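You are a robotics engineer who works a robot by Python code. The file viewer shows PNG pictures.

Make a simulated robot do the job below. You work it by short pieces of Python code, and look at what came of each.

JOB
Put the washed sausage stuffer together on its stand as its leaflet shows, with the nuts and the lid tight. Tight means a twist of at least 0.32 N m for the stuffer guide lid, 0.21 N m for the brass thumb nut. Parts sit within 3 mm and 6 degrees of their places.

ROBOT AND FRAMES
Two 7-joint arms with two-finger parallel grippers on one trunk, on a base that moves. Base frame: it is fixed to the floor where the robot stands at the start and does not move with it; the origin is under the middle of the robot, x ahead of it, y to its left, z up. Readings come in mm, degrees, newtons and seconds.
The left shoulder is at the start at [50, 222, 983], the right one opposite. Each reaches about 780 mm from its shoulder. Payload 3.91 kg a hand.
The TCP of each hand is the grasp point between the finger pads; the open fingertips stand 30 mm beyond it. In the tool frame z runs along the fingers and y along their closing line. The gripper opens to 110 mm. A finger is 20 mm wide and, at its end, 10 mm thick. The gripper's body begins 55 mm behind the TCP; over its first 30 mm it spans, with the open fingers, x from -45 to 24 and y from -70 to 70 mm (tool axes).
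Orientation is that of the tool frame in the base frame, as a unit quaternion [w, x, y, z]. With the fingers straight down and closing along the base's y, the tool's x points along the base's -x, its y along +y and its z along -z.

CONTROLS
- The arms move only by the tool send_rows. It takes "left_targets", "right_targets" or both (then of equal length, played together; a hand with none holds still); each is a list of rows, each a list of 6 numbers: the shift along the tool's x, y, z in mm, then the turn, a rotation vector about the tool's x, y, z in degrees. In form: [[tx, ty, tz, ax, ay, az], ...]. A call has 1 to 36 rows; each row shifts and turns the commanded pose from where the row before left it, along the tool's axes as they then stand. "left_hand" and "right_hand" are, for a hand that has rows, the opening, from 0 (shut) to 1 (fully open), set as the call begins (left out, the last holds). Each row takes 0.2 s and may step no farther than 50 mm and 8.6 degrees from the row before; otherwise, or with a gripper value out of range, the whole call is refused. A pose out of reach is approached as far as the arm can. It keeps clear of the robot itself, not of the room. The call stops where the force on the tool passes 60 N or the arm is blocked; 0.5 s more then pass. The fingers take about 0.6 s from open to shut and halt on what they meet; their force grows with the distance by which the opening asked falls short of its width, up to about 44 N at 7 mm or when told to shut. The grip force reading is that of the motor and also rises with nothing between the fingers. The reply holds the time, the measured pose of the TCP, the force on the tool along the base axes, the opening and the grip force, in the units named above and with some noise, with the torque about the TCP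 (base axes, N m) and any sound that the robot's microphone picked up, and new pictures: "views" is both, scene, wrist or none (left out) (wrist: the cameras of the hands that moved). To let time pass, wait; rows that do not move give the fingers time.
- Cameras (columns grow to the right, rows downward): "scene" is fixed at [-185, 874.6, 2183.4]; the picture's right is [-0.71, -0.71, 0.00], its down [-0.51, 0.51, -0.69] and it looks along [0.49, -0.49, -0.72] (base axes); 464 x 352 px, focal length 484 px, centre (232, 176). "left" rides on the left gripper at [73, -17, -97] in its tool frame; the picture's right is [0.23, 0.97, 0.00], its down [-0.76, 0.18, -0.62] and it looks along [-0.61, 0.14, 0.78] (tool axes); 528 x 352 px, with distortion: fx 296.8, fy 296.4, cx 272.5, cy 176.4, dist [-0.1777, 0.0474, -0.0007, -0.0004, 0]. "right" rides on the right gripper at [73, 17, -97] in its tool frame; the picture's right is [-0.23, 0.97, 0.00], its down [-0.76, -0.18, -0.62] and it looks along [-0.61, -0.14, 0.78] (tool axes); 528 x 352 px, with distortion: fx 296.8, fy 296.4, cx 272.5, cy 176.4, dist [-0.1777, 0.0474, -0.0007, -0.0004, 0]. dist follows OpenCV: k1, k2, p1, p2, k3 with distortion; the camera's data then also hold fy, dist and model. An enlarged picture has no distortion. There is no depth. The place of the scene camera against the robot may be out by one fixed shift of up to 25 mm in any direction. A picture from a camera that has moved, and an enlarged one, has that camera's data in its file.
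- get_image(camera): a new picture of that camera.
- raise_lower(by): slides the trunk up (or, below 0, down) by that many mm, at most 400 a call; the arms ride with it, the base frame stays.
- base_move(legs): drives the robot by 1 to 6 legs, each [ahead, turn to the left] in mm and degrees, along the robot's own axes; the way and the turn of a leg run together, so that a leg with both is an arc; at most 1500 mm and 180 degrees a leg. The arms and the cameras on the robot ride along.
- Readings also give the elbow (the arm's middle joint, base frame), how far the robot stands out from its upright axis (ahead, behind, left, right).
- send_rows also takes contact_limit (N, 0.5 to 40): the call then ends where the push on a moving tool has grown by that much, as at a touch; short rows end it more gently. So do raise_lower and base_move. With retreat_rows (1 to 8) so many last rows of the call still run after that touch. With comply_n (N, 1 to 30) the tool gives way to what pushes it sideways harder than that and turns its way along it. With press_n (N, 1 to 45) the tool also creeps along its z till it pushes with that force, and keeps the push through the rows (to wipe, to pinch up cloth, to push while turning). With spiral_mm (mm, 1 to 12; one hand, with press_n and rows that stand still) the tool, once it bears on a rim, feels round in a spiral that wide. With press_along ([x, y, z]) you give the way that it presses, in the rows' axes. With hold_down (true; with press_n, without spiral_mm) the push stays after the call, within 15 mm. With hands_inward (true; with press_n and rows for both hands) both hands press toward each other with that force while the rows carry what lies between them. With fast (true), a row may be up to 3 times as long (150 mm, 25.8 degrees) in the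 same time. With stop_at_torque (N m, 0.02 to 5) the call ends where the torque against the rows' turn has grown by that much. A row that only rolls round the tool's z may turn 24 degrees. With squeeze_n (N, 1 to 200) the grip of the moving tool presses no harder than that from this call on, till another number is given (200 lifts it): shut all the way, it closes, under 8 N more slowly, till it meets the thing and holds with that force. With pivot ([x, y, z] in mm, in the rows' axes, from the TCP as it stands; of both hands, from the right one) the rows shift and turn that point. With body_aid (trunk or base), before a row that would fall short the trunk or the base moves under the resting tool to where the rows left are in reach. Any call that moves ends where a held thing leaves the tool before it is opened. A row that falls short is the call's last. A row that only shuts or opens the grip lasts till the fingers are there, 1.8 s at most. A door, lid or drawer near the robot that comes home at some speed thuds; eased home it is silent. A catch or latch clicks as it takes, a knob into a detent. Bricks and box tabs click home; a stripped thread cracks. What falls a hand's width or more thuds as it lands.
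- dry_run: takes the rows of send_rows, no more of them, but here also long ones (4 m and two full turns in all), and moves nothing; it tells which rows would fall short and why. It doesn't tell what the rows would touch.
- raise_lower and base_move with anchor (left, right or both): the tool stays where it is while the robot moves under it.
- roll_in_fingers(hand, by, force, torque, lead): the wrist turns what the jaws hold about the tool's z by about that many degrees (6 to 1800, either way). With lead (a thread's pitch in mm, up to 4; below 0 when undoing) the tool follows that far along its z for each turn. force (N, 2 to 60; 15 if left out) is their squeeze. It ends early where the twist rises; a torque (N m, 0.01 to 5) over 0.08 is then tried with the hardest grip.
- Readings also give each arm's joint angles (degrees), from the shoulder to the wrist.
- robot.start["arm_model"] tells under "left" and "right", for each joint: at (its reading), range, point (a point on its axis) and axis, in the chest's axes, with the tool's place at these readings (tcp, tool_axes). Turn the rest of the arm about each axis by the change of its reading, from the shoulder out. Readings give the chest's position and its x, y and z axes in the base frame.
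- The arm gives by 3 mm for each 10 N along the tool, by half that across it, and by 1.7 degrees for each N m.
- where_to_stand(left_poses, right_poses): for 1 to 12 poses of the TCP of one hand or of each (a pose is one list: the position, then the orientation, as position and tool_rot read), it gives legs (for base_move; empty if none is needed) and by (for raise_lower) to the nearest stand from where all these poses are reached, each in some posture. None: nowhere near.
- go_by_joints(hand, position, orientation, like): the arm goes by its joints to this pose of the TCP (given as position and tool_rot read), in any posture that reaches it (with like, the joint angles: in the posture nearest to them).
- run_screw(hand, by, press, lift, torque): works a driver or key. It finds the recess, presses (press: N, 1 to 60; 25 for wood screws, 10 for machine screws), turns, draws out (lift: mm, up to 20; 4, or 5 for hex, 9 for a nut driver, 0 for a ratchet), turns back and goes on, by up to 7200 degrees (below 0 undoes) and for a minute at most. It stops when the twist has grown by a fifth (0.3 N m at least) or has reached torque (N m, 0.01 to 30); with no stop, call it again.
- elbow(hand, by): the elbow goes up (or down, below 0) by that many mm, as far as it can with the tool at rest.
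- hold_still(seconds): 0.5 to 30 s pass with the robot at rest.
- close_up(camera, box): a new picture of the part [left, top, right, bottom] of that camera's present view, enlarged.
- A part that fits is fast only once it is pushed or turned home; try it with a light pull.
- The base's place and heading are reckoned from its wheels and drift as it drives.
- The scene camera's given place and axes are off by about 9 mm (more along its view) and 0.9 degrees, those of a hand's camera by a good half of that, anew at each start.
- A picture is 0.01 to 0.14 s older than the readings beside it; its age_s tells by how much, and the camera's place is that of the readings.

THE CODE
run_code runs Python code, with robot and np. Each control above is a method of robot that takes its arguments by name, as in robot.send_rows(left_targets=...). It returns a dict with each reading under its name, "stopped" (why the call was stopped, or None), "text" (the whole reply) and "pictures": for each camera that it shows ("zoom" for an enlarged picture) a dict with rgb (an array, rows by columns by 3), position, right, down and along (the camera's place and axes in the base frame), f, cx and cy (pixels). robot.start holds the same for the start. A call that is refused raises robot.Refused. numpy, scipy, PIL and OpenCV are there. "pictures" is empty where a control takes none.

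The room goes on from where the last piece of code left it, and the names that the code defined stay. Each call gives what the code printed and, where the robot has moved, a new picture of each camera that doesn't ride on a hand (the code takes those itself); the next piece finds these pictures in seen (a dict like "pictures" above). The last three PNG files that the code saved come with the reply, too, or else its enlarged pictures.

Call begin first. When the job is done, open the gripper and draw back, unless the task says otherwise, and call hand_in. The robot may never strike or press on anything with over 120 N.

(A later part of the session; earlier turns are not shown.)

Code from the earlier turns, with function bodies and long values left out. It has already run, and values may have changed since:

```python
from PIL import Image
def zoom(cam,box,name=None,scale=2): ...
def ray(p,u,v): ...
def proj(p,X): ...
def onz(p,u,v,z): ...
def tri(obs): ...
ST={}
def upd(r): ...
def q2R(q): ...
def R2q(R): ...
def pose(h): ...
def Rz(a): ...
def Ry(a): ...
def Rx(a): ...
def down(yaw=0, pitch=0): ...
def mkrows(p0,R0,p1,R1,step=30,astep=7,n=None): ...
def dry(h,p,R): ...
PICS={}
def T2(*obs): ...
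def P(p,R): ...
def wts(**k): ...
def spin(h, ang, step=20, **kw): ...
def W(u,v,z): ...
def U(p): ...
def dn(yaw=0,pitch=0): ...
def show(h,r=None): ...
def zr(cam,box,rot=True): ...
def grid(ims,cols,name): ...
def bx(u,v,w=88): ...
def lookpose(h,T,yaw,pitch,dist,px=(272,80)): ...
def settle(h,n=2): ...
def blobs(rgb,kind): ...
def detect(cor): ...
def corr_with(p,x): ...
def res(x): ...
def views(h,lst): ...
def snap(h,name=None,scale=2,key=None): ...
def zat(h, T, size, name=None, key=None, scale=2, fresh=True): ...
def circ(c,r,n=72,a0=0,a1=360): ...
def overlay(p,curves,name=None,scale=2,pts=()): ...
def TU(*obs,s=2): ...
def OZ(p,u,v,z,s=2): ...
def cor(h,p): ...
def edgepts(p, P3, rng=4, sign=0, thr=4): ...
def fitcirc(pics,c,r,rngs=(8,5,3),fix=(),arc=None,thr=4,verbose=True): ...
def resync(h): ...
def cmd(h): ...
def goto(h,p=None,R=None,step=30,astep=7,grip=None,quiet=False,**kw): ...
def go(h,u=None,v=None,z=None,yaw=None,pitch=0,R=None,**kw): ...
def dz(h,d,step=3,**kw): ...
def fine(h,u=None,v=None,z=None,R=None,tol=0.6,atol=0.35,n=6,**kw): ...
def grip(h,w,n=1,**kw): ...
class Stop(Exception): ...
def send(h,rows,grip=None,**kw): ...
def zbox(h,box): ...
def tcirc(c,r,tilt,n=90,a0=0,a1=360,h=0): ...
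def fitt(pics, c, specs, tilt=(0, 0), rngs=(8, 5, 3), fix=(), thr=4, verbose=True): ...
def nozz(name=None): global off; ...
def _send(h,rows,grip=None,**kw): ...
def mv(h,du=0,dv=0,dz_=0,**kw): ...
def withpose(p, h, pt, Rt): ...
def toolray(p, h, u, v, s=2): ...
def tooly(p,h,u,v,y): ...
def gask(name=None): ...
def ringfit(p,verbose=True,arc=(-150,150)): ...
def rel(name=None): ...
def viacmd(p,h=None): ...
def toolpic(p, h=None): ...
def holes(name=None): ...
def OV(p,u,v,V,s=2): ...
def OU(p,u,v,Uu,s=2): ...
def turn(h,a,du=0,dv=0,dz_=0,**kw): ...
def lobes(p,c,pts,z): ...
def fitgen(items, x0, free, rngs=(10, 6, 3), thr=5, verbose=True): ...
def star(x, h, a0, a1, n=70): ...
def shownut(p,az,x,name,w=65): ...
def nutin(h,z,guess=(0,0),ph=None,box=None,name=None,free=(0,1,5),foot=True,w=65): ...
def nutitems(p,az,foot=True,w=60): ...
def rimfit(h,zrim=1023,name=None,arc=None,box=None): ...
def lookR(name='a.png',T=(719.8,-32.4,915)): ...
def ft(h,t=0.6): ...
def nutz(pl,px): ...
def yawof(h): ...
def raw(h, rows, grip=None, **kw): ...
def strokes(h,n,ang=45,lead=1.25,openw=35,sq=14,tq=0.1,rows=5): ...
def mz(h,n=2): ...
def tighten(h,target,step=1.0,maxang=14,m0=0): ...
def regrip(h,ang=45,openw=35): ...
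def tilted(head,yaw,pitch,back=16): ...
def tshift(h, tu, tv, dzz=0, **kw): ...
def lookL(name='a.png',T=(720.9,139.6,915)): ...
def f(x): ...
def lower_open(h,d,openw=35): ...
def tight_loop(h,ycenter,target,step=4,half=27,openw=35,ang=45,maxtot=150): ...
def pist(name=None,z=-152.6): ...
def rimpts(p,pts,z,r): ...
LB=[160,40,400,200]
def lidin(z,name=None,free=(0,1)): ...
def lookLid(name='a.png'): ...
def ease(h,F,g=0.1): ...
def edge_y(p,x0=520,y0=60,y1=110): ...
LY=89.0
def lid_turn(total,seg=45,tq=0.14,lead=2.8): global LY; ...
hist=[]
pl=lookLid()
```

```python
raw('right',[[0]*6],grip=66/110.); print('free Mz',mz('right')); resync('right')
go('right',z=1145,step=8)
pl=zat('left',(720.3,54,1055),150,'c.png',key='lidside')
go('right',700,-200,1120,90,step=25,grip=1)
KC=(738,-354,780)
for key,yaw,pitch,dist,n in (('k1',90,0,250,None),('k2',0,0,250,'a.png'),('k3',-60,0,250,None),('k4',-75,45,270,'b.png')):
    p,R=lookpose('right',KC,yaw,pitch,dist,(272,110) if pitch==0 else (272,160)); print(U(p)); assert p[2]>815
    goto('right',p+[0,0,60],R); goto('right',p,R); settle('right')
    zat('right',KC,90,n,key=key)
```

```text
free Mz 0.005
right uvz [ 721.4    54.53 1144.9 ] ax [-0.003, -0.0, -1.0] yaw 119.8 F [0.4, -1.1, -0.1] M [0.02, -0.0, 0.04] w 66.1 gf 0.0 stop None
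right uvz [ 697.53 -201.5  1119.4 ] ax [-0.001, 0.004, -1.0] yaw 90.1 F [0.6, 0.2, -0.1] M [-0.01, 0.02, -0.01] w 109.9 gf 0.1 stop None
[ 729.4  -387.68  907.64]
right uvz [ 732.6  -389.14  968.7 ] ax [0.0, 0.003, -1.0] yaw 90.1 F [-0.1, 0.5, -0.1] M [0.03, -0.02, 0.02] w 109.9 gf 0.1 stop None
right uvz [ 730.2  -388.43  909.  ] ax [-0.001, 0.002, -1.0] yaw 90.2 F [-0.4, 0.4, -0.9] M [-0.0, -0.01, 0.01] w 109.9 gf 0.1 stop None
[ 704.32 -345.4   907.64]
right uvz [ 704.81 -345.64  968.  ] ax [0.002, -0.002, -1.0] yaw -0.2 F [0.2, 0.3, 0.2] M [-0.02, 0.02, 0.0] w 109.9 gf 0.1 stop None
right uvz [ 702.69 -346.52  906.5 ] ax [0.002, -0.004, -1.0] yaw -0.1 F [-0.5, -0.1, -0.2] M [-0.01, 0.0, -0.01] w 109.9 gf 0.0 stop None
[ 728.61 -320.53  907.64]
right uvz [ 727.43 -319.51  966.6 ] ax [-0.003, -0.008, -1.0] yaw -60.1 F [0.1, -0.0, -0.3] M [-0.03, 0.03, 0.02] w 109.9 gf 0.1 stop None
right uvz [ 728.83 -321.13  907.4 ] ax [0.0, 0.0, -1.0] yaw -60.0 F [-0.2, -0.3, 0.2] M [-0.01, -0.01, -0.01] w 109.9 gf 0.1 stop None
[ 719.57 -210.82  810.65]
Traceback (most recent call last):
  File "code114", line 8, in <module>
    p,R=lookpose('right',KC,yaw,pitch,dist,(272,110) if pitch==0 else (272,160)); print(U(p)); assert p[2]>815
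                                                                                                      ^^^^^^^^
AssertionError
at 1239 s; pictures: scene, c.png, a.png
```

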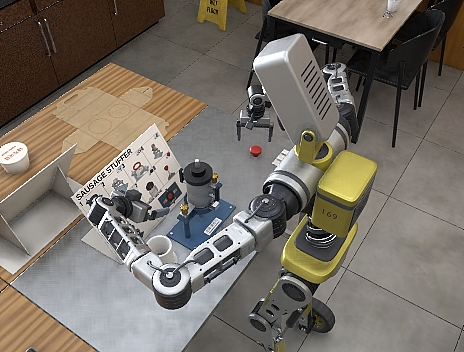

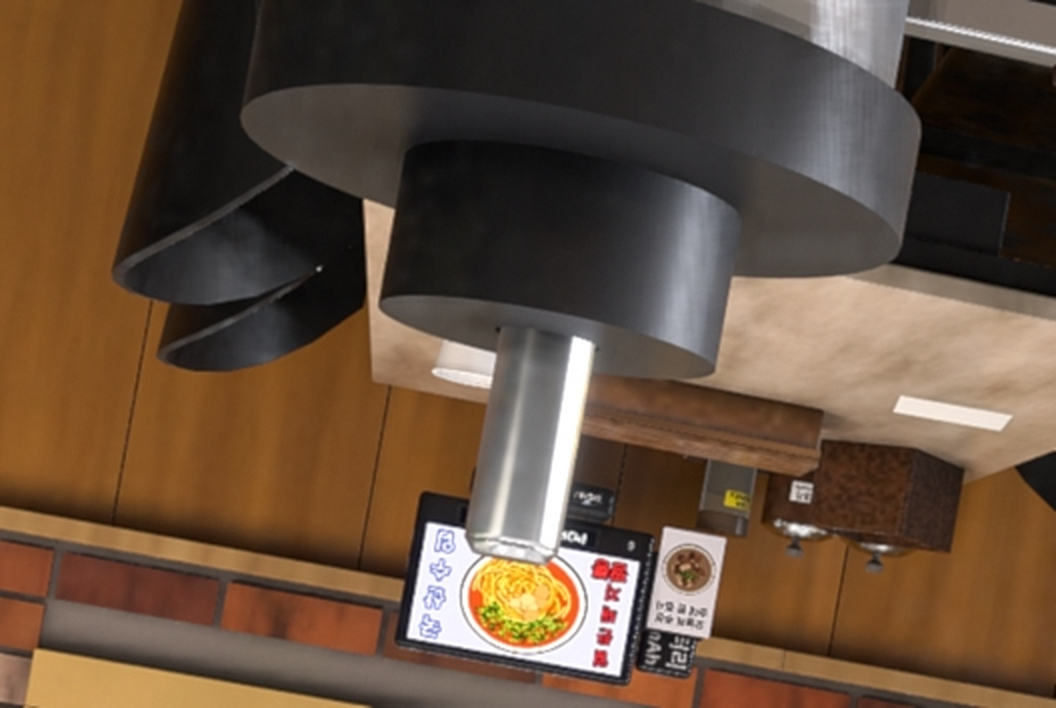

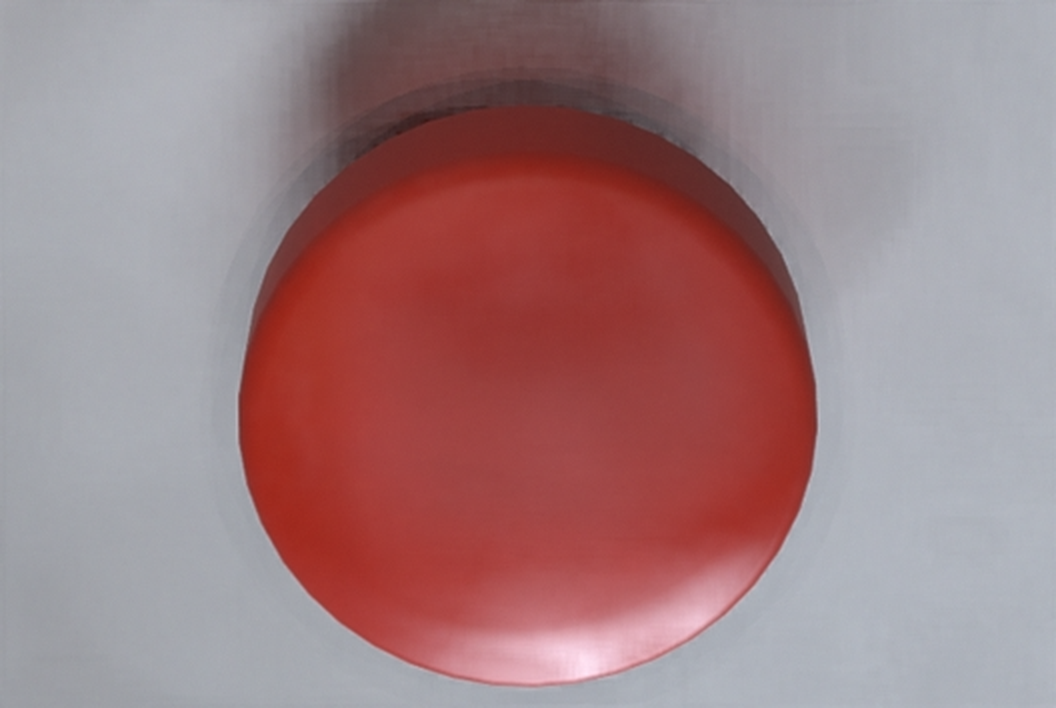

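```python
go('right',640,-345,900,0,15)
go('right',622,-345,835,0,35,step=12); settle('right')
k4=zat('right',KC,90,key='k4')
k1,k2,k3=PICS['k1'],PICS['k2'],PICS['k3']
kt=fitcirc([k1,k2,k3],(738,-354,788),24,rngs=(14,8,4,3),arc=[(90-80,90+80),(-80,80),(-60-80,-60+80)])
kb=fitcirc([k1,k2,k3],(kt[0],kt[1],kt[2]-10),kt[3],rngs=(10,5,3),arc=[(270-55,270+55),(125,235),(120-55,120+55)],fix='uvr')
overlay(k4,[circ(kt[:3],kt[3]),circ(kb[:3],kb[3]),circ((kt[0],kt[1],759.3),12)],'a.png')
pl=PICS['lidside']; print('rod top',(OV(pl,466,535,54)+OV(pl,561,552,54))/2,OV(pl,512,552,54),'boss top',(OV(pl,380,304,54)+OV(pl,715,369,54))/2,'disc top',(OV(pl,241,118,54)+OV(pl,903,243,54))/2)
```

```text
right uvz [ 639.19 -345.31  901.  ] ax [0.259, -0.001, -0.966] yaw 0.1 F [0.7, -0.7, 0.2] M [0.01, -0.0, 0.01] w 109.9 gf 0.0 stop None
right uvz [ 622.78 -344.64  836.4 ] ax [0.575, 0.0, -0.818] yaw 0.0 F [0.0, 0.2, 0.3] M [0.0, 0.0, 0.02] w 109.9 gf 0.2 stop None
circle [ 738.59 -355.01  790.55   25.26] n 190 med 0.43
circle [ 738.59 -355.01  782.76   25.26] n 118 med 0.73
rod top [ 721.08   54.   1081.1 ] [ 721.05   54.   1082.36] boss top [ 720.96   54.   1050.42] disc top [ 721.27   54.   1027.3 ]
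at 1243 s; pictures: scene, a.png
```

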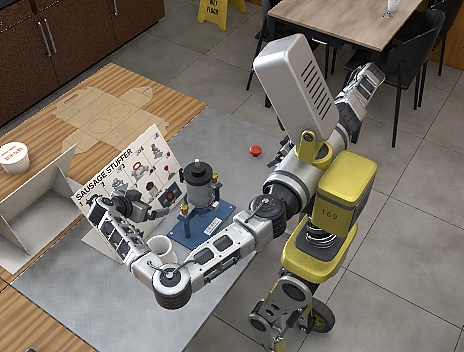

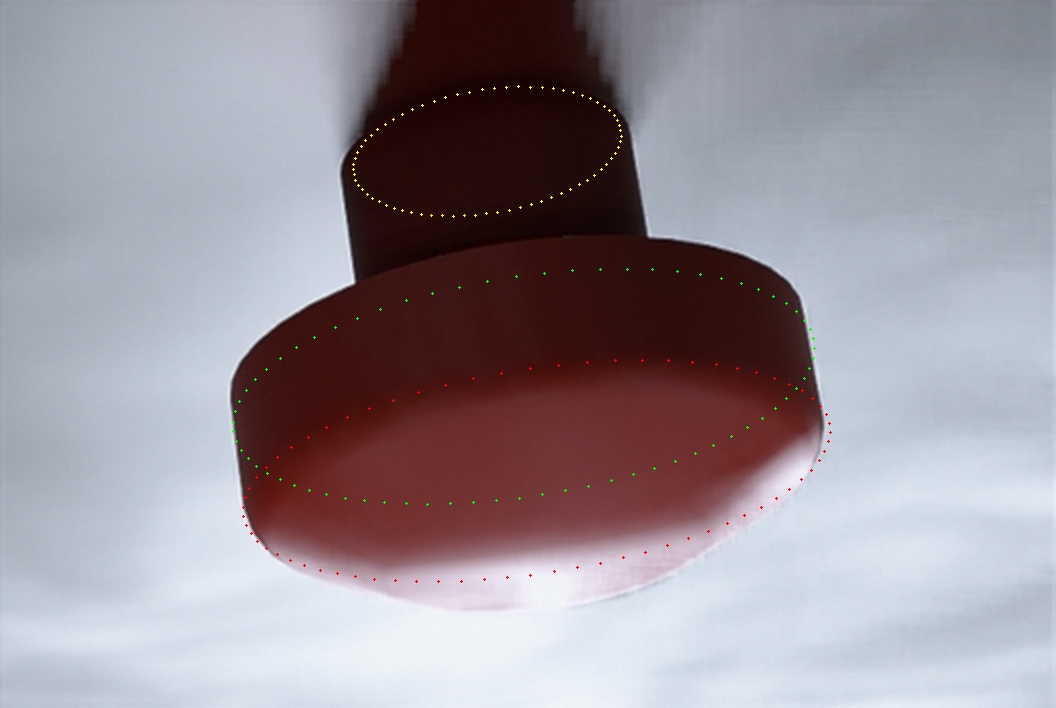

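```python
go('right',660,-350,900,0,15,grip=68/110)
go('right',738.6,-355,880,0,0,step=15)
go('right',738.6,-355,835,0,0,step=8); settle('right')
def knobin(z,name=None,arc=70):
    p=toolpic(zbox('right',LB))
    x=fitgen([(p,lambda x:circ(x[:3],25.1,60,-arc,arc)),(p,lambda x:circ(x[:3]-[0,0,10.5],25.1,40,180-50,180+50))],[0,0,z],[0,1],rngs=(12,6,3))
    if name: overlay(p,[circ(x[:3],25.1),circ(x[:3]-[0,0,10.5],25.1)],name)
    return x,p
x,p=knobin(790.5-835,'b.png')
tshift('right',x[0]+0.4,x[1],-34,step=4,contact_limit=3)
x,p=knobin(790.5-801)
grip('right',0,n=4,squeeze_n=200)
dz('right',8,step=2)
xk,p=knobin(790.5-801,'a.png',arc=55)
```

```text
right uvz [ 659.12 -352.64  902.3 ] ax [0.261, -0.003, -0.965] yaw -0.0 F [0.3, 0.4, 0.1] M [0.0, -0.04, 0.0] w 68.2 gf 0.0 stop None
right uvz [ 739.82 -354.58  881.  ] ax [0.002, -0.0, -1.0] yaw 0.1 F [0.7, -0.0, -0.3] M [0.0, 0.02, -0.02] w 68.2 gf 0.1 stop None
right uvz [ 738.23 -354.86  834.3 ] ax [0.002, -0.0, -1.0] yaw 0.1 F [-0.5, 0.6, -0.5] M [-0.02, 0.0, 0.0] w 68.2 gf 0.0 stop None
fit [  0.51   0.16 -44.5 ] n 95 med 1.43
right uvz [ 740.31 -355.2   800.4 ] ax [0.002, -0.0, -1.0] yaw 0.1 F [-1.0, 0.6, -0.4] M [-0.02, 0.05, -0.01] w 68.2 gf 0.2 stop None
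fit [ -0.72   0.16 -10.5 ] n 95 med 0.56
right uvz [ 740.21 -355.18  800.4 ] ax [0.002, -0.0, -1.0] yaw 0.1 F [0.7, -0.1, 0.7] M [-0.02, -0.04, 0.01] w 47.7 gf 44.0 stop None
right uvz [ 739.11 -355.56  809.  ] ax [0.002, -0.0, -1.0] yaw 0.1 F [-0.1, -0.1, 0.0] M [0.0, 0.0, 0.01] w 47.7 gf 43.9 stop None
fit [ -0.68   0.15 -10.5 ] n 99 med 0.5
at 1252 s; pictures: scene, b.png, a.png
```

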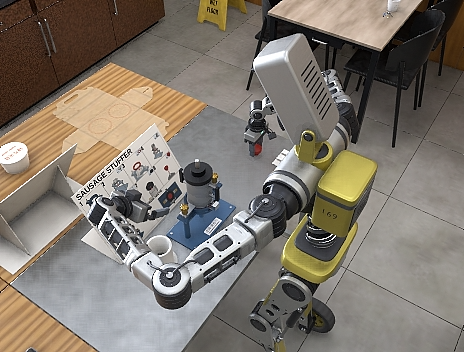

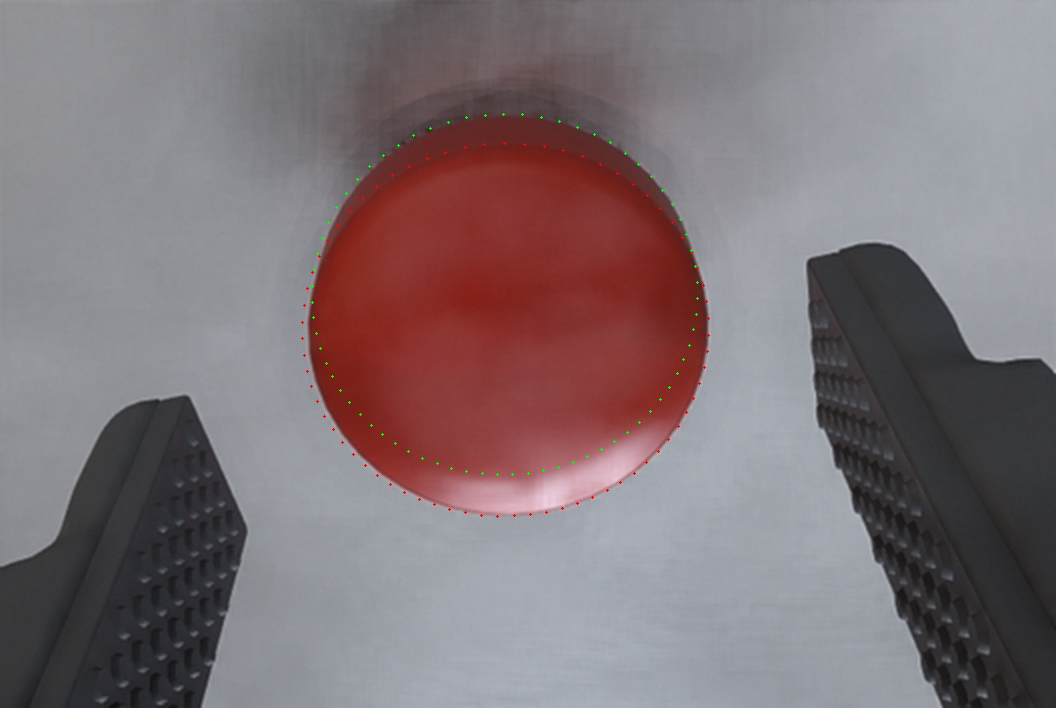

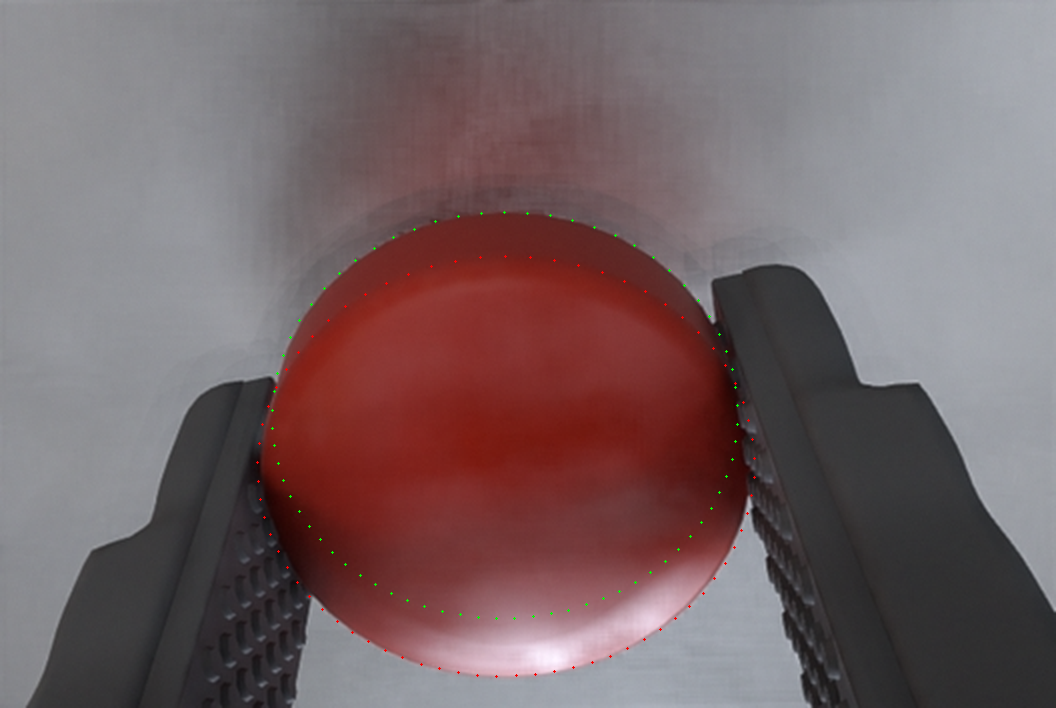

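```python
go('right',z=900,step=10)
go('right',730,-200,1150,step=16)
go('right',720.6,53.8,1150,step=16)
go('right',720.6,53.8,1129,step=3,contact_limit=3); settle('right')
xk,p=knobin(-10.5,arc=55)
p=toolpic(zbox('right',[160,0,400,160]))
zt=U(pose('right')[0])[2]
y=fitgen([(p,lambda x:circ(x[:3],48.84,60,95,265))],[0,0,1027.3-zt],[0,1],rngs=(8,4,3))
overlay(p,[circ(y[:3],48.84),circ((y[0],y[1],1050-zt),25.18)],'a.png')
pl=zat('left',(720.3,54,1085),110,'b.png')
```

```text
right uvz [ 739.94 -356.96  901.4 ] ax [0.004, -0.0, -1.0] yaw 0.1 F [-0.3, -1.2, -1.1] M [0.01, -0.0, 0.0] w 47.7 gf 44.3 stop None
right uvz [ 731.02 -198.18 1150.6 ] ax [0.002, -0.0, -1.0] yaw 0.1 F [0.2, -0.9, -0.3] M [-0.0, -0.02, 0.0] w 47.7 gf 43.8 stop None
right uvz [ 720.52   54.71 1151.8 ] ax [0.002, -0.0, -1.0] yaw 0.1 F [0.5, 0.7, -0.9] M [0.01, -0.0, 0.02] w 47.7 gf 44.1 stop None
right uvz [ 720.85   55.36 1130.4 ] ax [0.002, -0.0, -1.0] yaw 0.1 F [0.7, -0.2, 0.1] M [0.01, -0.02, -0.05] w 47.7 gf 43.2 stop None
fit [ -0.66   0.2  -10.5 ] n 99 med 0.25
fit [   0.49   -1.71 -103.2 ] n 49 med 0.24
at 1265 s; pictures: scene, a.png, b.png
```

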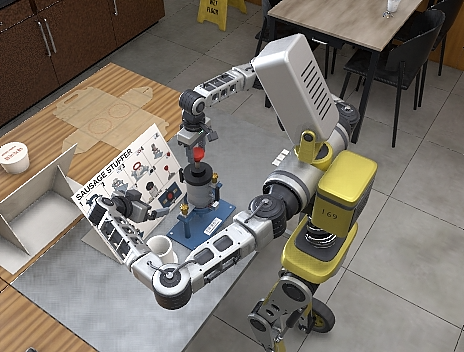

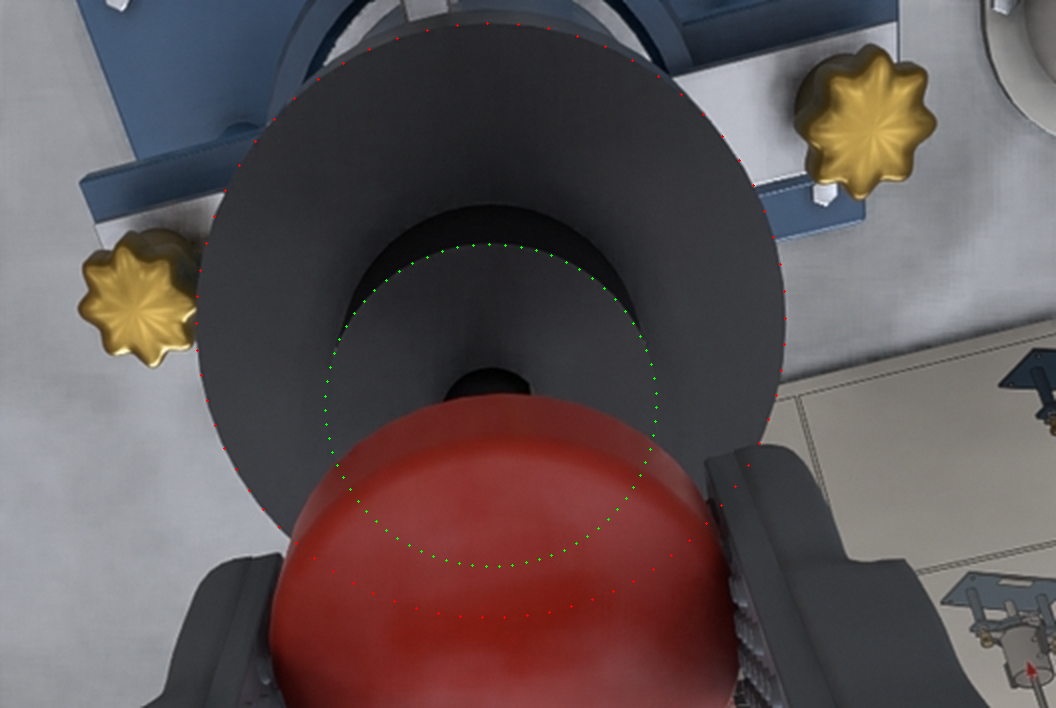

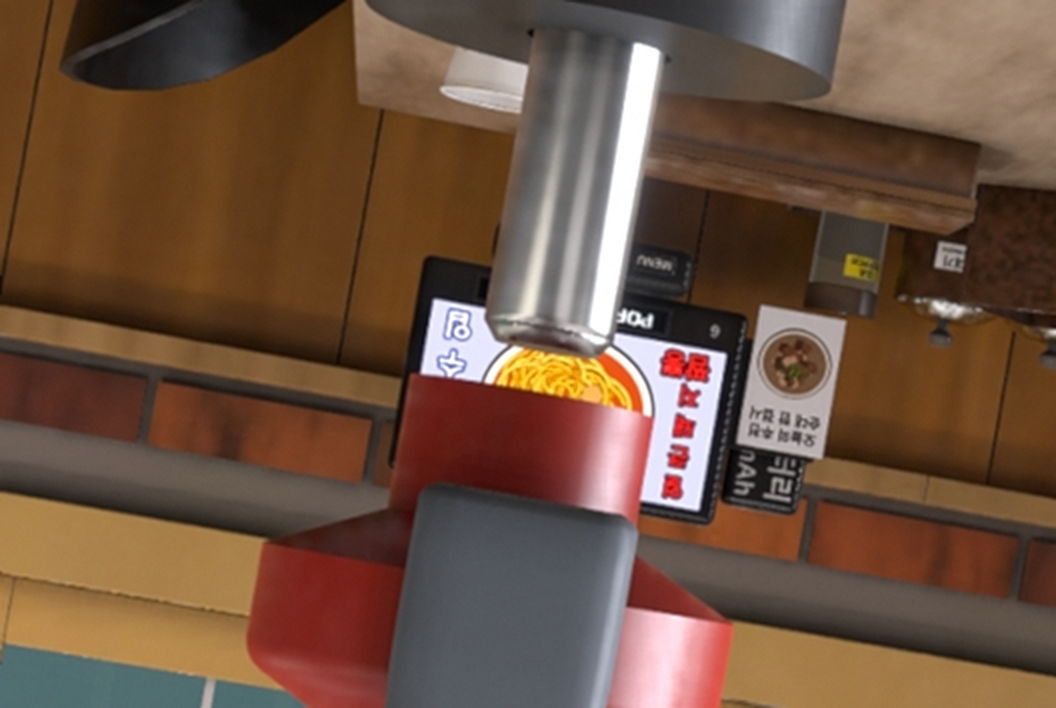

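```python
mv('right',0.6,-2.0,-2); settle('right')
p=toolpic(zbox('right',[160,0,400,160])); zt=U(pose('right')[0])[2]
y=fitgen([(p,lambda x:circ(x[:3],48.84,60,95,265))],[0,0,1027.3-zt],[0,1],rngs=(8,4,3))
dv=float(np.clip(y[1]-0.2-0.2,-1,1)); print('dv',dv)
mv('right',0,dv,0)
r=dz('right',-14,step=0.6,contact_limit=3)
print(ft('right'))
pl=zat('left',(720.3,54,1080),110,'b.png')
```

```text
right uvz [ 720.29   55.58 1128.4 ] ax [0.002, -0.0, -1.0] yaw 0.1 F [0.7, 0.4, -0.9] M [0.0, 0.01, 0.02] w 47.7 gf 43.6 stop None
fit [   0.74   -0.28 -101.1 ] n 49 med 0.26
dv -0.6808339170575453
right uvz [ 721.53   53.69 1127.7 ] ax [0.002, -0.0, -1.0] yaw 0.1 F [0.2, 0.3, -1.8] M [0.0, 0.0, -0.03] w 47.7 gf 44.0 stop None
right uvz [ 721.92   53.6  1113.9 ] ax [0.002, -0.0, -1.0] yaw 0.1 F [-0.1, 0.5, 0.0] M [0.01, -0.01, 0.0] w 47.7 gf 44.4 stop None
(array([-0.26, -0.25, -0.4 ]), array([ 0.04, -0.01, -0.01]))
at 1272 s; pictures: scene, b.png
```

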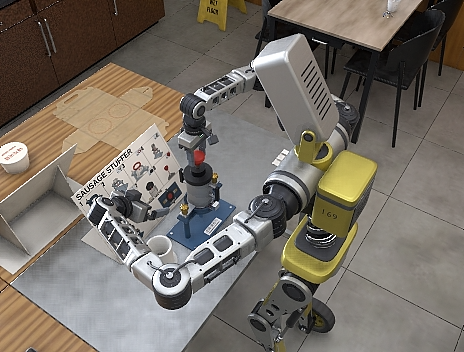

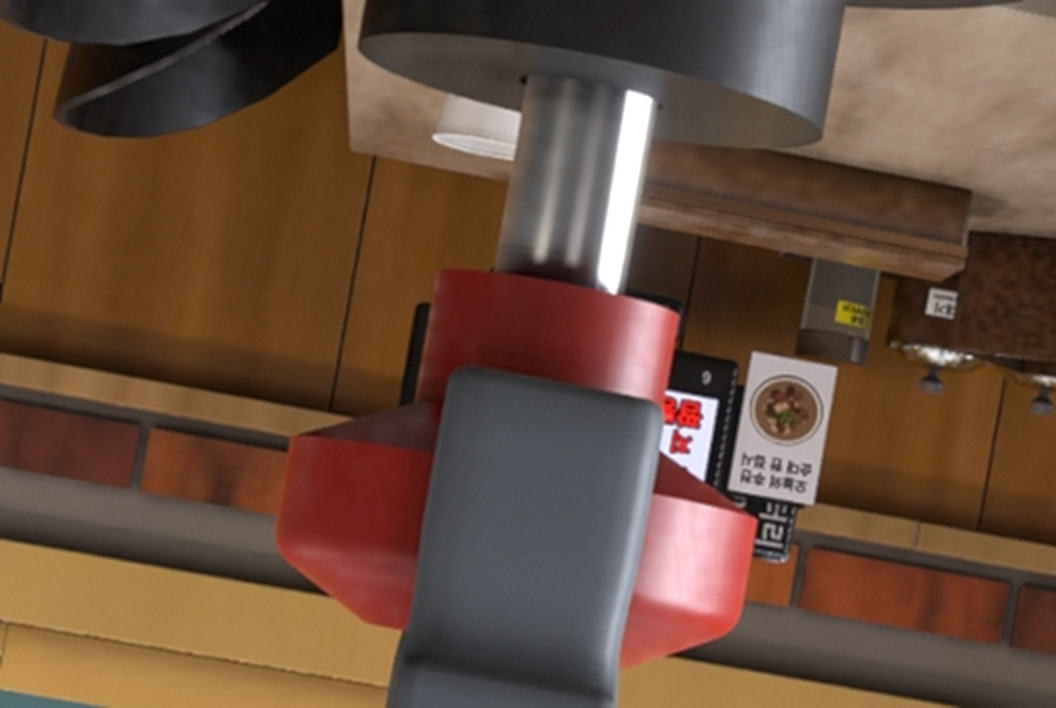

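```python
r=dz('right',-16,step=0.6,contact_limit=4)
print(ft('right')); print(r['text'][-500:])
pl=zat('left',(720.3,54,1080),110,'b.png')
```

```text
SOUND: heard: snap
right uvz [ 721.55   53.78 1111.4 ] ax [0.002, -0.0, -1.0] yaw 0.1 F [0.3, 0.6, -0.1] M [0.02, -0.01, -0.01] w 47.7 gf 44.3 stop stopped in row 8 (right hand): the force on the tool changed by as much as was asked; the commanded pose now lies on the row's line, as far along as the tool got
  ! heard: snap
(array([1.54, 1.52, 1.3 ]), array([0.  , 0.01, 0.05]))
93.2, -87.3, 1269.8]
right joints allow a turn about the tool's z of: [90.0, -250.0]
trunk travel left (down, up): [-461.0, 22.0]
robot x, y, heading: [308.6, 63.6, 12.1]
stands out: [484.0, 293.0, 565.0, 293.0]
chest position: [310.5, 64.9, 1219.8]
chest axes: [[0.9781, 0.2081, 0.0], [-0.2081, 0.9781, 0.0], [0.0, 0.0, 1.0]]
heard: snap
stopped in row 8 (right hand): the force on the tool changed by as much as was asked; the commanded pose now lies on the row's line, as far along as the tool got
at 1275 s; pictures: scene, b.png
```

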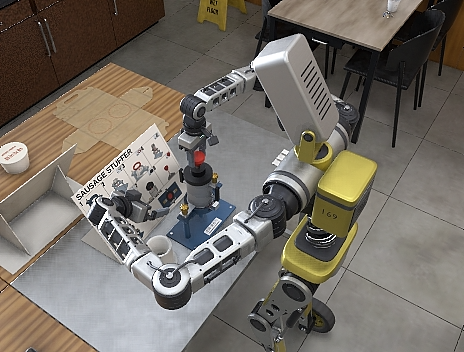

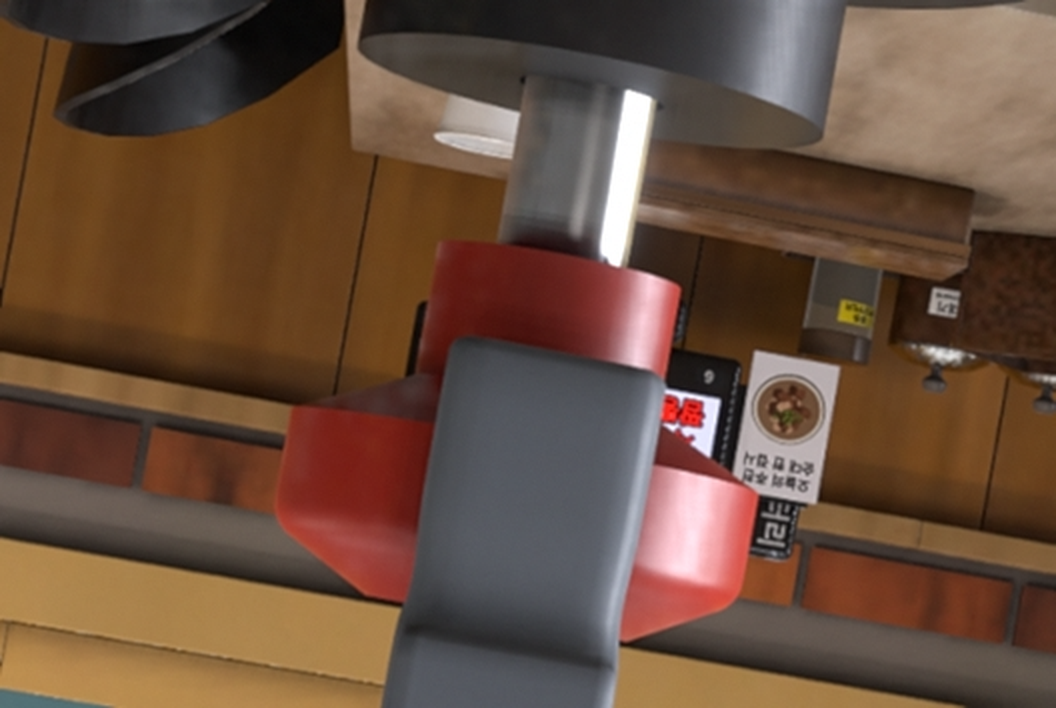

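```python
resync('right')
F,M=ft('right'); tot=0
for i in range(8):
    d=ease('right',F)+[0,0,0.8]; tot+=0.8
    raw('right',[[float(a) for a in d]+[0,0,0]]); F,M=ft('right'); print(ST['right_position'][2],F)
    if F[2]>11: break
pa=zat('left',(720.3,54,1080),110,'a.png')
raw('right',[[0,0,-(tot+3.5)/8,0,0,0]]*8); print('pull',ST['right_position'][2],ft('right',1.5))
pb=zat('left',(720.3,54,1080),110,'b.png')
r=dz('right',-7,step=0.5,contact_limit=5); print(ft('right'))
```

```text
1111.4 [2.33 1.86 0.4 ]
1111.4 [0.68 1.29 2.9 ]
1111.4 [1.36 1.15 5.2 ]
1111.4 [0.72 1.48 6.5 ]
1111.4 [-1.53  0.01  8.7 ]
1111.4 [-1.28 -0.24  7.8 ]
1111.4 [0.47 0.31 9.9 ]
1111.4 [ 1.12 -0.03 12.5 ]
pull 1113.3 (array([-0.31,  0.47, -2.4 ]), array([0.01, 0.01, 0.03]))
right uvz [ 721.94   54.21 1111.1 ] ax [0.002, -0.0, -1.0] yaw 0.1 F [-0.6, -0.7, 1.1] M [0.04, 0.0, -0.03] w 47.7 gf 44.1 stop stopped in row 13 (right hand): the force on the tool changed by as much as was asked; the commanded pose now lies on the row's line, as far along as the tool got
(array([-0.13,  0.84,  0.8 ]), array([ 0.01, -0.02, -0.03]))
at 1290 s; pictures: scene, a.png, b.png
```

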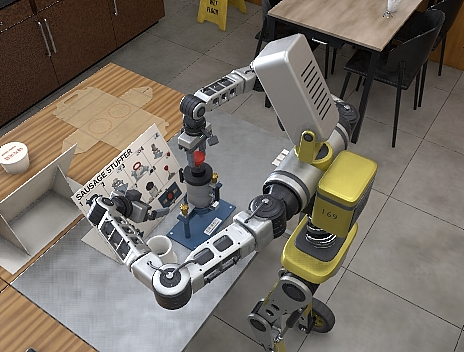

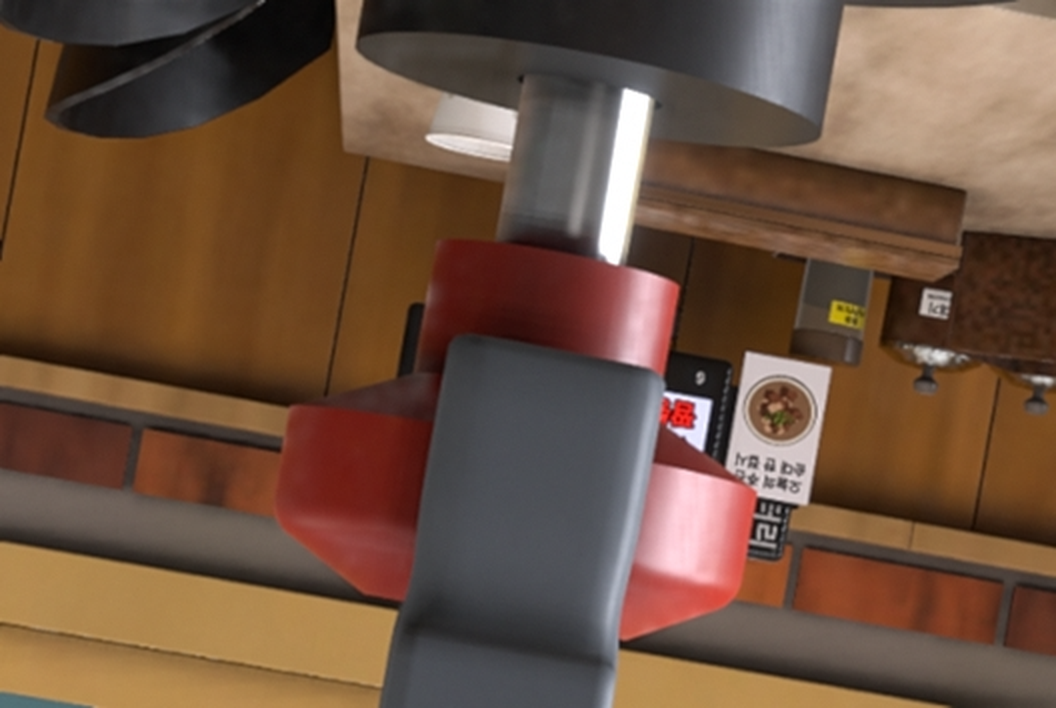

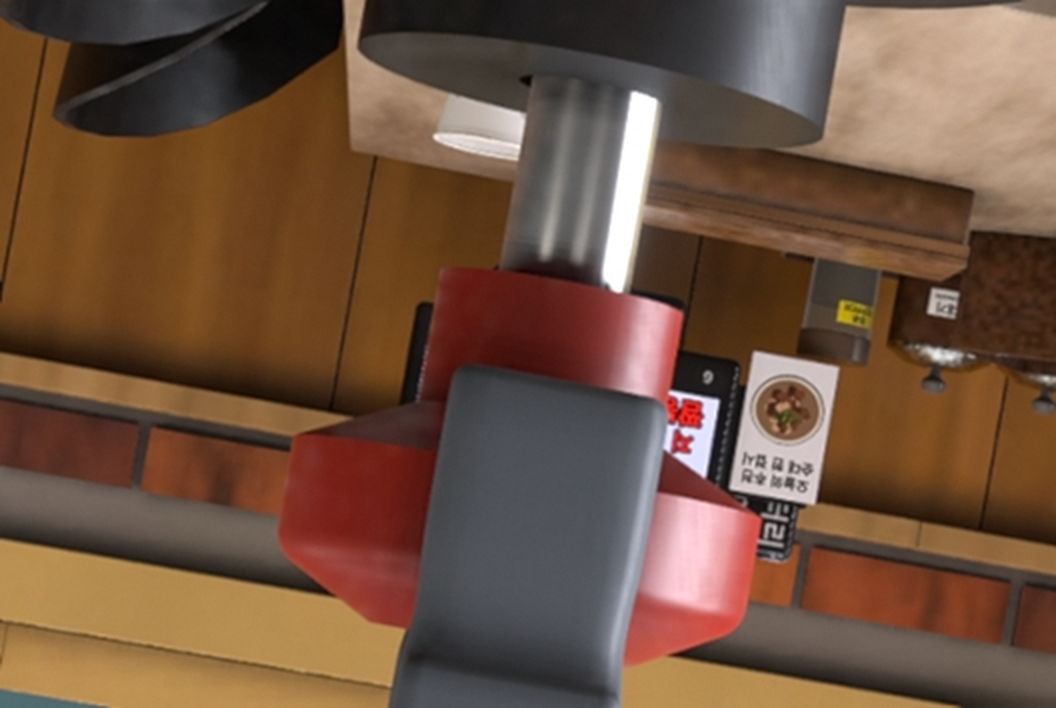

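```python
grip('right',72,n=3); resync('right')
go('right',z=1185,step=8)
go('right',690,30,1215,0,-10,grip=1); settle('right')
top=zat('right',(720.3,54,1000),300,'a.png')
go('right',680,-300,1150,0,0,step=25)
go('left',690,400,1060,-80,45); settle('left')
im,p=zr('left',[150,0,450,200]); im.resize((1056,704),Image.LANCZOS).save('b.png')
zoom('scene',[150,145,260,255],'c.png')
```

```text
right uvz [ 722.35   53.72 1111.1 ] ax [0.002, -0.0, -1.0] yaw 0.1 F [-0.1, 0.6, -0.2] M [0.02, -0.0, -0.02] w 71.8 gf 0.1 stop None
right uvz [ 720.53   53.79 1185.8 ] ax [0.002, -0.0, -1.0] yaw 0.1 F [1.1, -0.1, 0.1] M [0.01, 0.02, -0.02] w 71.8 gf 0.0 stop None
right uvz [ 688.87   28.43 1215.6 ] ax [-0.178, 0.002, -0.984] yaw 0.1 F [-0.1, -0.2, 0.9] M [0.02, -0.02, 0.05] w 109.7 gf 0.0 stop None
right uvz [ 679.14 -300.33 1150.1 ] ax [-0.004, -0.002, -1.0] yaw 0.0 F [-0.0, -0.6, -0.7] M [0.02, -0.01, -0.02] w 109.7 gf 0.1 stop None
left uvz [ 688.77  399.08 1059.6 ] ax [0.125, -0.695, -0.708] yaw -79.9 F [0.6, -0.3, 0.8] M [0.0, 0.02, 0.0] w 109.4 gf 0.0 stop None
at 1300 s; pictures: scene, a.png, b.png, c.png
```

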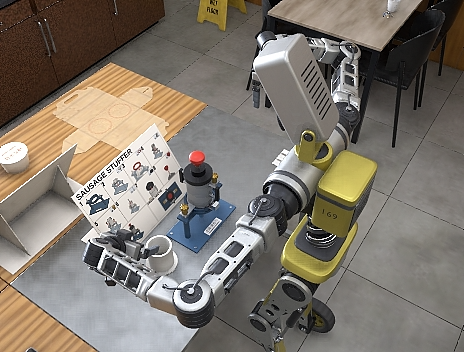

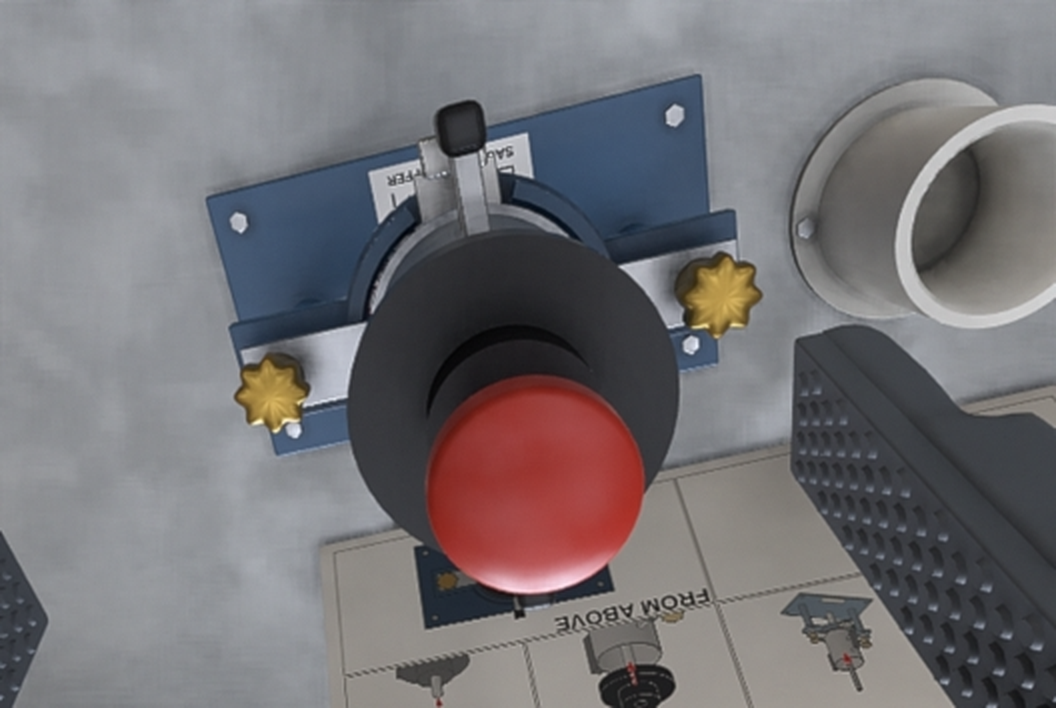

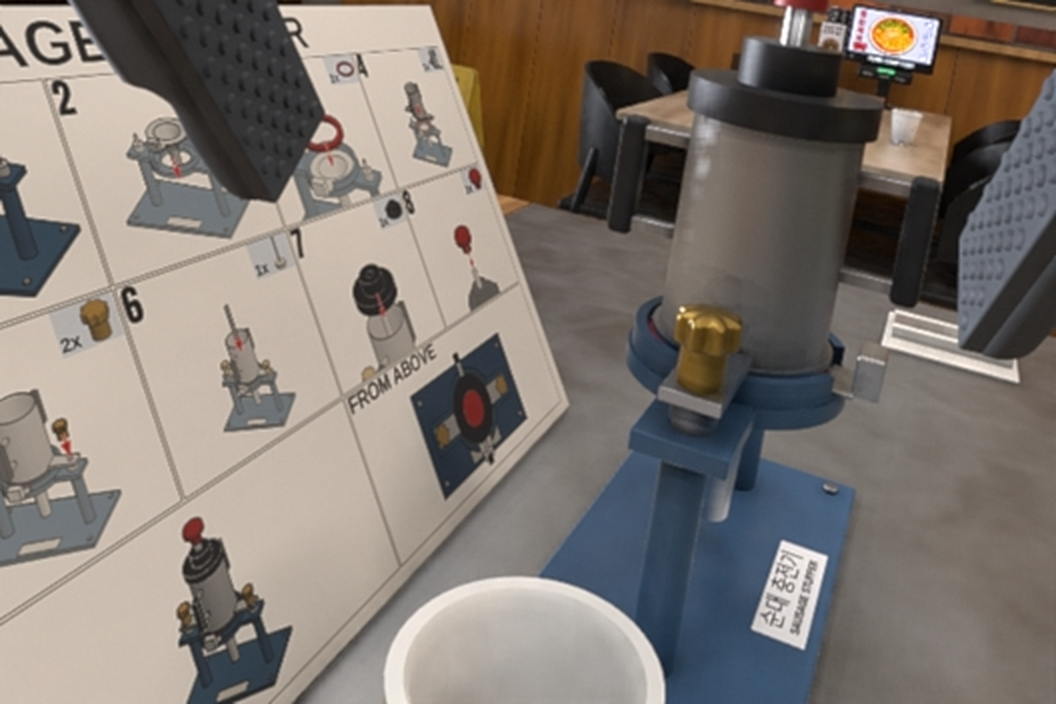

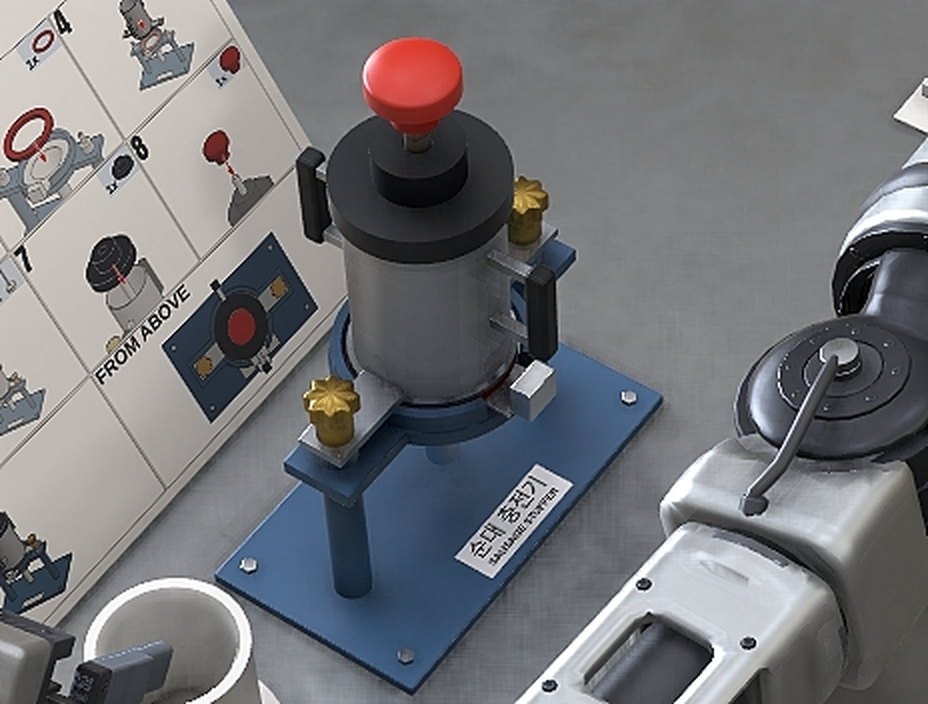

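```python
for nm,(u,v),ph in (('right',(271,396),34.5),('left',(724,295),32.2)):
    c=OZ(top,u,v,936.5)
    x=fitgen([(top,lambda x:star(x,-1.0,-100,100))],[c[0],c[1],936.5,0,0,ph,12.67,1.41],[0,1,5],rngs=(3,2),verbose=False); print(nm,x[:2],'lobe angle',round(x[5],1),'after tightening',ph)
go('left',640,400,1160,-30,10)
go('right',630,-330,1170,0,0)
upd(robot.hold_still(seconds=2)); show('left'); show('right')
zoom('scene',[70,95,330,290],'c.png')
```

```text
right [720.02 -33.24] lobe angle 35.0 after tightening 34.5
left [720.87 139.37] lobe angle 36.0 after tightening 32.2
left uvz [ 639.5   401.41 1161.7 ] ax [0.155, -0.086, -0.984] yaw -29.6 F [-0.0, -0.5, -0.1] M [0.0, 0.0, 0.02] w 109.4 gf 0.0 stop None
right uvz [ 630.48 -330.31 1170.4 ] ax [-0.0, -0.002, -1.0] yaw 0.1 F [0.9, -0.6, -0.3] M [0.0, 0.01, 0.0] w 109.7 gf 0.2 stop None
left uvz [ 639.72  401.46 1161.2 ] ax [0.153, -0.086, -0.985] yaw -29.7 F [-0.4, 0.3, -0.1] M [-0.01, 0.0, -0.02] w 109.4 gf 0.1 stop None
right uvz [ 630.42 -330.09 1170.3 ] ax [-0.002, -0.004, -1.0] yaw 0.1 F [0.1, 0.1, 0.1] M [0.0, 0.01, 0.04] w 109.7 gf 0.0 stop None
at 1305 s; pictures: scene, c.png
```

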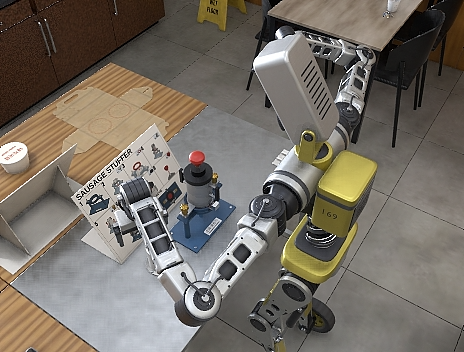

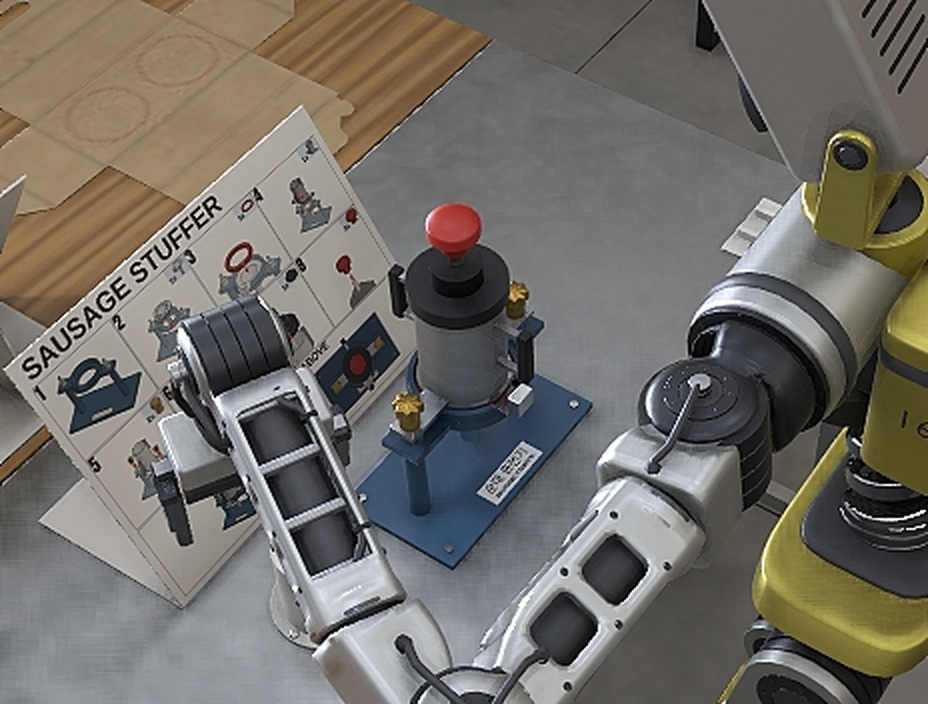

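Request:
hand_in()

```text
Handed in.
```

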